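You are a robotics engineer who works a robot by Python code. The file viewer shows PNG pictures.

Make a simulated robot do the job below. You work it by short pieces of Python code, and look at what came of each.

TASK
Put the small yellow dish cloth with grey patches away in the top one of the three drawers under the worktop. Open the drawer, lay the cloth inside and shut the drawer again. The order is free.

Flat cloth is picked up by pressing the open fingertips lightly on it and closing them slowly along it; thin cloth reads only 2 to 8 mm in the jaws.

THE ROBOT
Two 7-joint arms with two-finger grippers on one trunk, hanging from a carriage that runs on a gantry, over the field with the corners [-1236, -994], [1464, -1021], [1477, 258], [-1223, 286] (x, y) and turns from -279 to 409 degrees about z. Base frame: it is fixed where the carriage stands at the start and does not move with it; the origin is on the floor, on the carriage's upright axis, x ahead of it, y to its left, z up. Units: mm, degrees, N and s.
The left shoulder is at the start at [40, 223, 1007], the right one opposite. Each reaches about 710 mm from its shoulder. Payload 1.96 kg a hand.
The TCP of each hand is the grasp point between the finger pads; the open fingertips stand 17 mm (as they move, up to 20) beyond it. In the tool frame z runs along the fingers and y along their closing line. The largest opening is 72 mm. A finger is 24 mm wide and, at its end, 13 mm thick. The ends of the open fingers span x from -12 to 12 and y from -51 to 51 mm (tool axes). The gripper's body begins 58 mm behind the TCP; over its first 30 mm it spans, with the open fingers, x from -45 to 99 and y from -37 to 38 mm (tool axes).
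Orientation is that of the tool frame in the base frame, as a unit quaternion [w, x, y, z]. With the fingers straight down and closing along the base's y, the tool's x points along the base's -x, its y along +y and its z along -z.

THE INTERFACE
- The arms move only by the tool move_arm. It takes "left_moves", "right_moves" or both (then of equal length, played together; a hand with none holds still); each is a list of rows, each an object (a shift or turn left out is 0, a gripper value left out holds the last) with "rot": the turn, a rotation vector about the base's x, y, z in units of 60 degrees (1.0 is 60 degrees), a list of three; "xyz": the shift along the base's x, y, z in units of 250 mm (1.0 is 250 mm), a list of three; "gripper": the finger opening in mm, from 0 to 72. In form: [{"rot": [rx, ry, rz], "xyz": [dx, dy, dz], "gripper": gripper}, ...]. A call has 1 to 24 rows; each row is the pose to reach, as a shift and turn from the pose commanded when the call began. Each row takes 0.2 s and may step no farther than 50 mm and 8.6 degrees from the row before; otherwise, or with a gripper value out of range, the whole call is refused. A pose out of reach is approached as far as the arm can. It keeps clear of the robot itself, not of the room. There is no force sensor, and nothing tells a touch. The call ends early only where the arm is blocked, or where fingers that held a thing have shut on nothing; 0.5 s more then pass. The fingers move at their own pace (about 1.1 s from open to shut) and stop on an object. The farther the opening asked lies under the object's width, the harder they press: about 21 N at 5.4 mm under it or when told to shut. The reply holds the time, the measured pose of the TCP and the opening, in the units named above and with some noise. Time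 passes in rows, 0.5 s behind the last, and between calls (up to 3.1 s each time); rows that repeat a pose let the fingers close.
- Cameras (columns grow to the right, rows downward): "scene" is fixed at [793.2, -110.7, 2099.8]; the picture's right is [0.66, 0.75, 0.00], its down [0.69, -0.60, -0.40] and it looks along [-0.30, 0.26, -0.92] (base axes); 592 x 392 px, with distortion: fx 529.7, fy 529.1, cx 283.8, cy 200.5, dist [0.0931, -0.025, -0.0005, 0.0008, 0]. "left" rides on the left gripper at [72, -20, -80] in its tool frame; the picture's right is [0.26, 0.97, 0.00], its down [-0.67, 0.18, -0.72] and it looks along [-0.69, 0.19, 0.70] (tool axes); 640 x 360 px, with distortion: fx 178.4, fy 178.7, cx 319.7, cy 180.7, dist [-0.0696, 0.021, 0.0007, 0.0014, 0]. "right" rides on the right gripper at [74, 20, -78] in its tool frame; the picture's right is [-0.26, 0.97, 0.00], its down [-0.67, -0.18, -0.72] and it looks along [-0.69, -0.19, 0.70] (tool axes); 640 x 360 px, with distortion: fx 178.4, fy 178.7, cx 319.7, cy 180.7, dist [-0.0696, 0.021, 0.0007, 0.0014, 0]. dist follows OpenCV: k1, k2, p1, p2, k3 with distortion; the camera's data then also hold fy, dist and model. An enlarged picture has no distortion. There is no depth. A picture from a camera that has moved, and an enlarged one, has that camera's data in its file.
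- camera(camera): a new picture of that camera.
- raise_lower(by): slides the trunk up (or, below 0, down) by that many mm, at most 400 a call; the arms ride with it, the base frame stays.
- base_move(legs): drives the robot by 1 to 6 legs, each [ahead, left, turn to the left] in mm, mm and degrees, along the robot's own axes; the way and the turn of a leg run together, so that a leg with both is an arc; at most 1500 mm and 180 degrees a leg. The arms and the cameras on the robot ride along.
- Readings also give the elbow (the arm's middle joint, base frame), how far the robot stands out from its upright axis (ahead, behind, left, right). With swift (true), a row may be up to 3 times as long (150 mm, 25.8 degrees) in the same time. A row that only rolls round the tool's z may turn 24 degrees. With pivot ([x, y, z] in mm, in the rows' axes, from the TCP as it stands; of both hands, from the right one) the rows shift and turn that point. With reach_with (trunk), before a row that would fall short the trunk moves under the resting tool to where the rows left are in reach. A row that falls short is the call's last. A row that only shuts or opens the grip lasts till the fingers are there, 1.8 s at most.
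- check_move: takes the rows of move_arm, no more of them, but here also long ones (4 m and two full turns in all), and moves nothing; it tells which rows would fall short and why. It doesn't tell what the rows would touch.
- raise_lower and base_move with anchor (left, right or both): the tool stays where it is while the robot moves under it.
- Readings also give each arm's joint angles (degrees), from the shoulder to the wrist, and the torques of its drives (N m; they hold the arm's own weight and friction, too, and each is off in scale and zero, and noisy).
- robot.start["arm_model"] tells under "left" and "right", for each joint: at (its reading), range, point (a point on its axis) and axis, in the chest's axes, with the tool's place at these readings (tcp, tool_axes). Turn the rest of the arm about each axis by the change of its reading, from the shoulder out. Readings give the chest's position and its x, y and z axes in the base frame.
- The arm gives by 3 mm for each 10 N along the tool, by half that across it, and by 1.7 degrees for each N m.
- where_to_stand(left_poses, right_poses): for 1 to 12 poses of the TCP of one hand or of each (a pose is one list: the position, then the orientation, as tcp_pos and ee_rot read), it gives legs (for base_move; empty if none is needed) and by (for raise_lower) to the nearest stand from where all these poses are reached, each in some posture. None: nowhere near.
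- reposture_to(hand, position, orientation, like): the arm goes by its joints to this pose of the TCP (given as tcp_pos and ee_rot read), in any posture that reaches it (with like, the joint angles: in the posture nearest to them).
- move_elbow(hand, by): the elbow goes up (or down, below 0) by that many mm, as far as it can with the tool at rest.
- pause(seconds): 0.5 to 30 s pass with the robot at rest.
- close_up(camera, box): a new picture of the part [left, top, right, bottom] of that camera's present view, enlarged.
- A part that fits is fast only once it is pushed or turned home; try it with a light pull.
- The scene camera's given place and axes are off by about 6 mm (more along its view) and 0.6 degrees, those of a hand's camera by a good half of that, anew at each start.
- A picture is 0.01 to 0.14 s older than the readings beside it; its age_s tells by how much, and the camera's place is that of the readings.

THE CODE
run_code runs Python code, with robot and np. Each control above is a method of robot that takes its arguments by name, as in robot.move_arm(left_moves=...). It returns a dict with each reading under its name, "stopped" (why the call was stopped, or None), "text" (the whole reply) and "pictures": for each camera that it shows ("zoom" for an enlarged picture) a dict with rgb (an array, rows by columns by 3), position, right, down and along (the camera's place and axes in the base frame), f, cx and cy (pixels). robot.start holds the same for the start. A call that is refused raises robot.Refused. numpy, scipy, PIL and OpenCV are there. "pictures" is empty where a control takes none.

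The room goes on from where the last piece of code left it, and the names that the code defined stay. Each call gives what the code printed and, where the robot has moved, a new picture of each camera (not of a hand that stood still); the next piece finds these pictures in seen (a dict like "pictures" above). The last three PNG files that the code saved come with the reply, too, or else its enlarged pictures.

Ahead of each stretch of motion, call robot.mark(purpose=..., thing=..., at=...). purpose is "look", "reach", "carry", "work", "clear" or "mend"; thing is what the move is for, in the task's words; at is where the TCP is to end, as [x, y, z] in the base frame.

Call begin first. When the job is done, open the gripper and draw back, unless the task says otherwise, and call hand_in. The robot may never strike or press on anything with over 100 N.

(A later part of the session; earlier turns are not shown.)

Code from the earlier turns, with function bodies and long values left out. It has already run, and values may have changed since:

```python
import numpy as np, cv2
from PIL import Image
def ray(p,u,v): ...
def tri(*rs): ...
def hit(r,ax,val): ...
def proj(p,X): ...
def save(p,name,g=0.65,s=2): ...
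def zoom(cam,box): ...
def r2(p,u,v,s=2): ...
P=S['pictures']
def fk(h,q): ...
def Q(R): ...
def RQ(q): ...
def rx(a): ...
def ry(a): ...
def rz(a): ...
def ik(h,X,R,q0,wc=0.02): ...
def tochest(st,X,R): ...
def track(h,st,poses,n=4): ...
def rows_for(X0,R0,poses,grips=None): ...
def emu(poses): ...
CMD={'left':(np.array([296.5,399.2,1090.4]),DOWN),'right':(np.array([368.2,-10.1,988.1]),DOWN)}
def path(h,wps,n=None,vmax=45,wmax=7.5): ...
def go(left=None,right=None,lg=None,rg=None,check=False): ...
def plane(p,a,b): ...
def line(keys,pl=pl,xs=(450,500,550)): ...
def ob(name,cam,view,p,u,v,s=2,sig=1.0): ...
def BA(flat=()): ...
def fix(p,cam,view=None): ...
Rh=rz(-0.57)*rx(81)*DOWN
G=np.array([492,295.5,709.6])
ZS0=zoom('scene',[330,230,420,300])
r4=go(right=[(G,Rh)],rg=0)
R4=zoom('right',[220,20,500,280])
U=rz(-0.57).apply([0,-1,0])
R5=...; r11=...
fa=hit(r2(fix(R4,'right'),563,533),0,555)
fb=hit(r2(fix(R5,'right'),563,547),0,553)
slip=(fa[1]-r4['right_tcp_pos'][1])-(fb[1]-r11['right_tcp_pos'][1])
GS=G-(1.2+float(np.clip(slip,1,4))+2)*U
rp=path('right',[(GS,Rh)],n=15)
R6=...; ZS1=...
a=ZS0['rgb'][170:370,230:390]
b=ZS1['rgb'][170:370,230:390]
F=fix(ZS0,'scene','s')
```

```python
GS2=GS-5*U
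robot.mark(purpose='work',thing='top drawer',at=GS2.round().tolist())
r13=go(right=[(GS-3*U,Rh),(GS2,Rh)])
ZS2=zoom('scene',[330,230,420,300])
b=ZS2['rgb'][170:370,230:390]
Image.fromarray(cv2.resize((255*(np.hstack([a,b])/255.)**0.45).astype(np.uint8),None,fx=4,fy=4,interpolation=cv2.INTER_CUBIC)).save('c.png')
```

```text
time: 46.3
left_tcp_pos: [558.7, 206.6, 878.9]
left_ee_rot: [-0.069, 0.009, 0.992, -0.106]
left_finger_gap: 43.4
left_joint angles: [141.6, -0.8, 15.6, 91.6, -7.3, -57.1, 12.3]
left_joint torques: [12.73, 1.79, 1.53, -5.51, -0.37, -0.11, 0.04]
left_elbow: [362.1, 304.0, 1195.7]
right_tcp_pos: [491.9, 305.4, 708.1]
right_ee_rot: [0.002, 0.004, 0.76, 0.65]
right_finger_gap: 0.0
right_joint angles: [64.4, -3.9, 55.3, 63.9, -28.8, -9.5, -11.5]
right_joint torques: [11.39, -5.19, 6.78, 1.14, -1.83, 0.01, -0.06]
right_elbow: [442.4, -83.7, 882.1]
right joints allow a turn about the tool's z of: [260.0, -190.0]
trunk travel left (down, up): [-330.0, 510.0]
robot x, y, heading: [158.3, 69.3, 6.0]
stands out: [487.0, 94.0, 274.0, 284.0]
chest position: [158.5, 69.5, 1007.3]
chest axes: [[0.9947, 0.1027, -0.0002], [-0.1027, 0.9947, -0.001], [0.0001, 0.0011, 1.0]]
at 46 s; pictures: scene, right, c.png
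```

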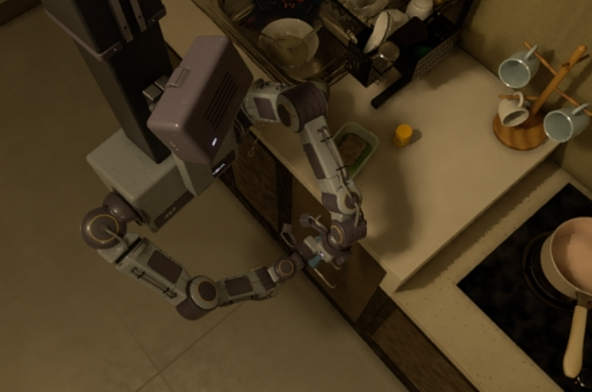

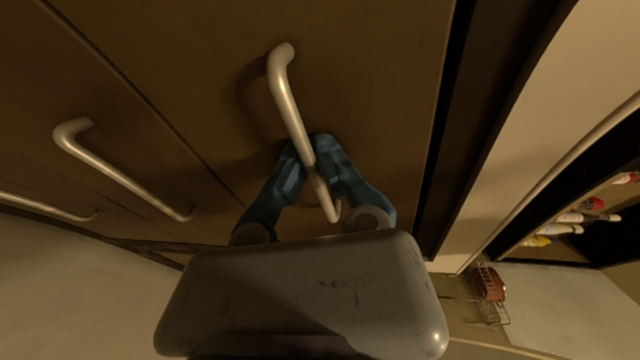

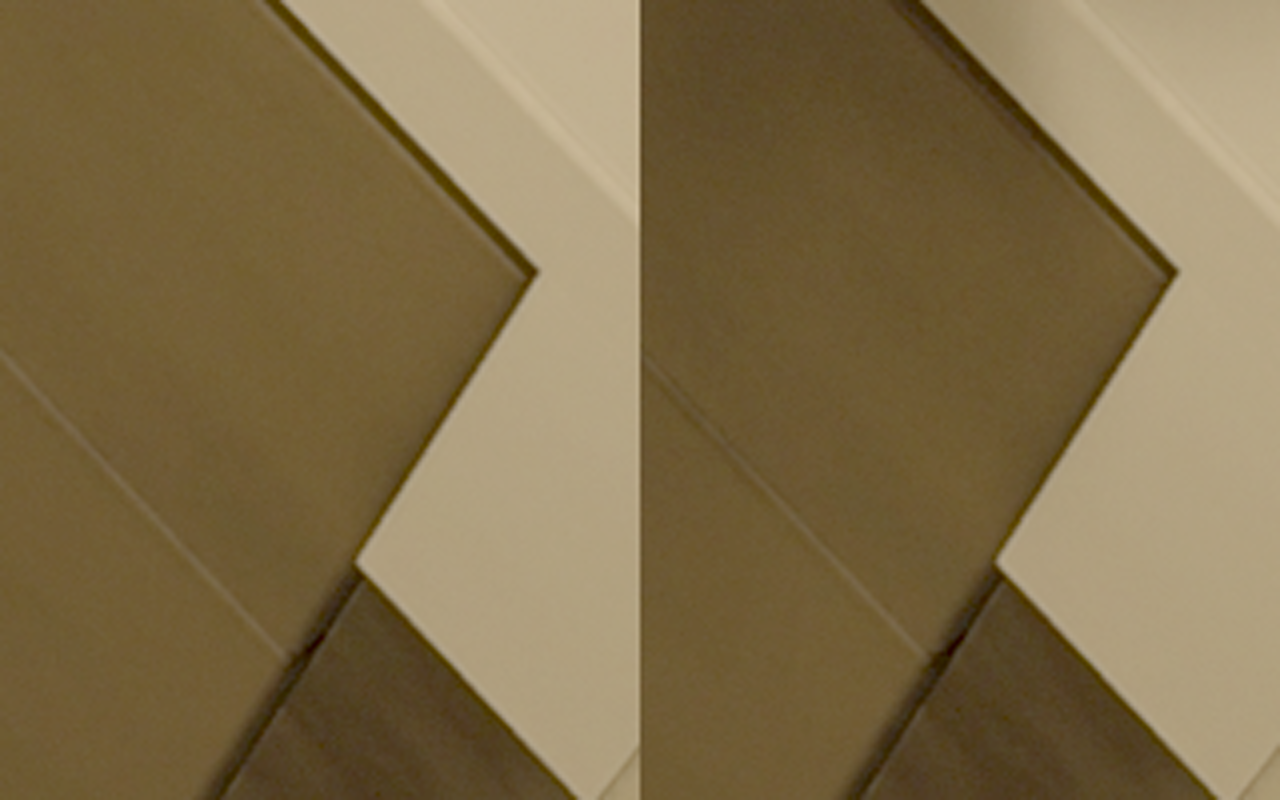

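```python
BK=np.array([491,165,725.])
robot.mark(purpose='clear',thing='handle of the top drawer',at=BK.tolist())
X0=CMD['right']
pre=[(GS2+3.5*U,Rh),(GS2+3.5*U,Rh)]
CMD['right']=pre[-1]
rp=pre+path('right',[(GS2+45*U,Rh),(BK,Rh)],n=7)
CMD['right']=X0
gs=[12,32]+[32,32,45,60,72,72,72]
if 'every row' in go(right=rp,rg=gs,check=True):
    r14=go(right=rp,rg=gs)
    ZS3=zoom('scene',[330,230,420,300])
    b=ZS3['rgb'][170:370,230:390]
    Image.fromarray(cv2.resize((255*(np.hstack([a,b])/255.)**0.45).astype(np.uint8),None,fx=4,fy=4,interpolation=cv2.INTER_CUBIC)).save('c.png')
    now=robot.camera(camera='scene')['pictures']['scene']
    Image.fromarray((255*(np.hstack([P['scene']['rgb'],now['rgb']])/255.)**0.6).astype(np.uint8)).save('a.png')
```

```text
every row is in reach
time: 49.0
left_tcp_pos: [559.0, 207.8, 879.7]
left_ee_rot: [-0.069, 0.009, 0.992, -0.106]
left_finger_gap: 43.4
left_joint angles: [141.6, -0.8, 15.6, 91.6, -7.3, -57.2, 12.4]
left_joint torques: [12.81, 1.34, 1.55, -5.56, -0.38, -0.12, 0.06]
left_elbow: [361.2, 303.9, 1192.6]
right_tcp_pos: [490.7, 167.5, 723.8]
right_ee_rot: [0.004, 0.005, 0.761, 0.649]
right_finger_gap: 71.4
right_joint angles: [74.4, 22.8, 46.3, 94.5, -36.0, -10.3, -19.9]
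right_joint torques: [11.63, 0.36, 5.9, 1.79, -1.88, -0.39, -0.06]
right_elbow: [461.7, -207.6, 922.1]
right joints allow a turn about the tool's z of: [240.0, -180.0]
trunk travel left (down, up): [-330.0, 510.0]
robot x, y, heading: [158.3, 69.4, 6.0]
stands out: [487.0, 94.0, 275.0, 377.0]
chest position: [158.8, 69.3, 1005.3]
chest axes: [[0.9947, 0.1028, 0.0], [-0.1028, 0.9947, 0.0], [0.0, 0.0, 1.0]]
at 49 s; pictures: scene, right, c.png, a.png
```

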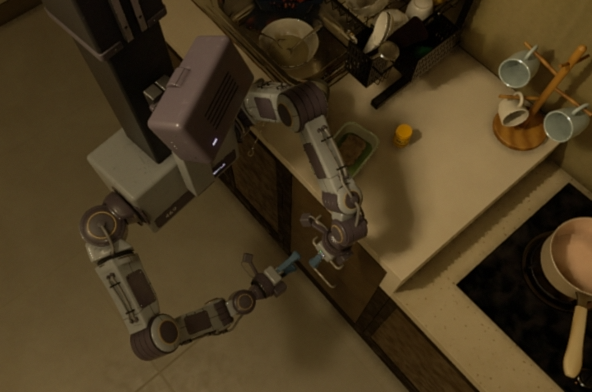

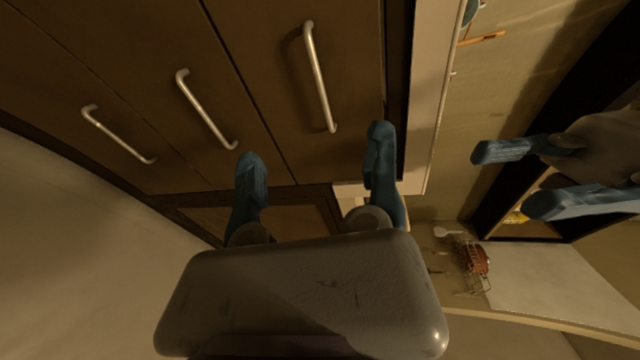

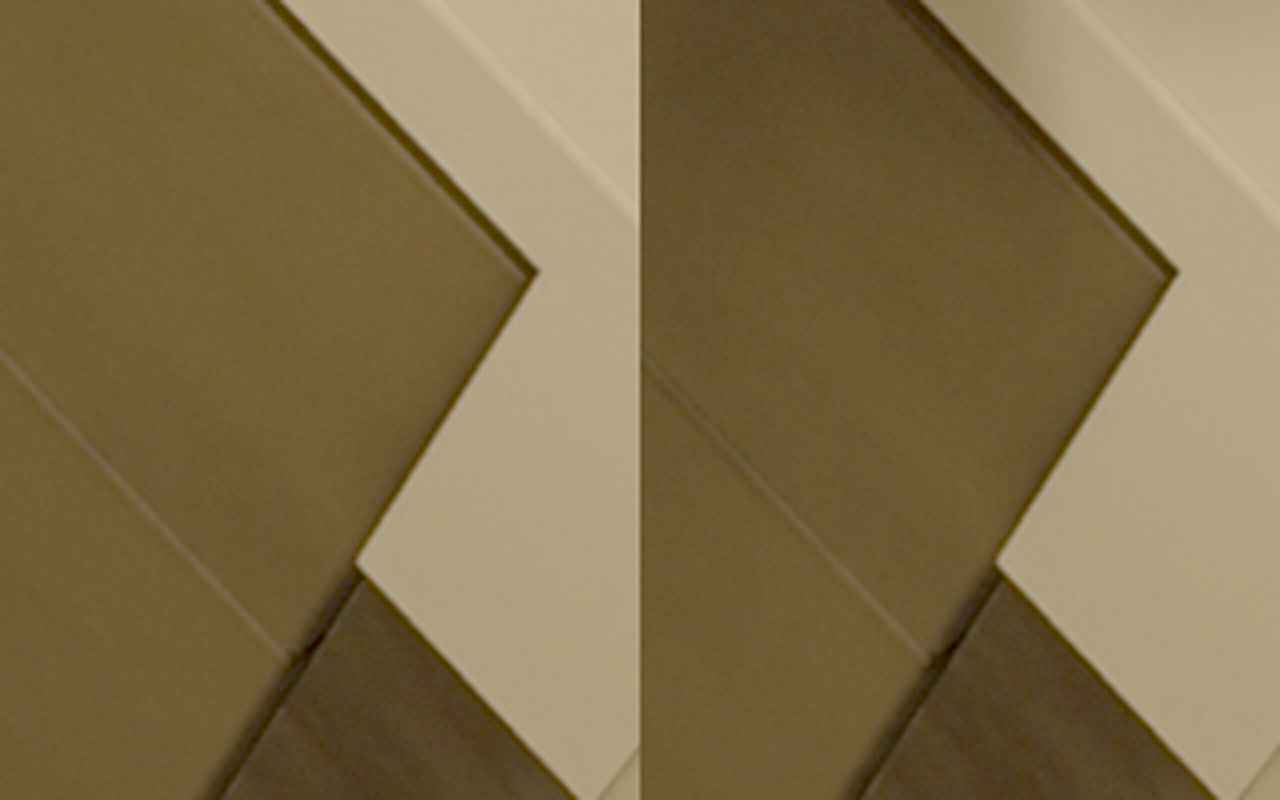

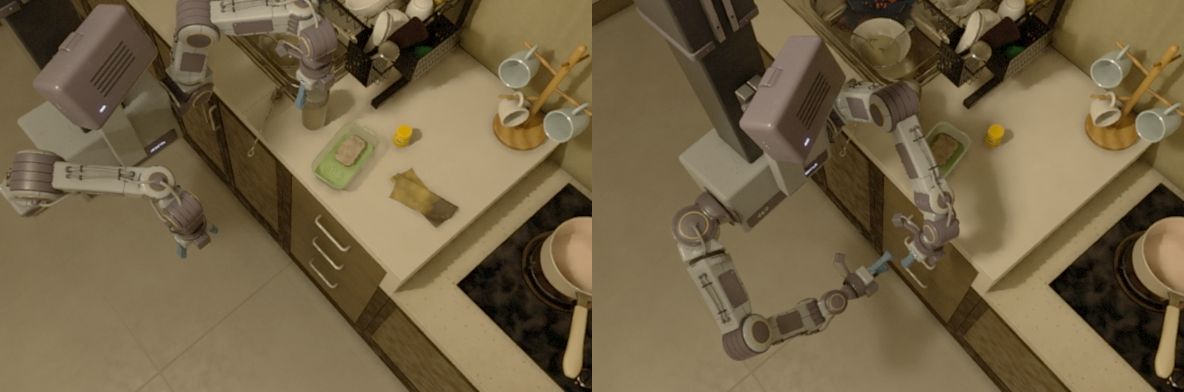

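Request:
hand_in()

```text
Handed in.
```

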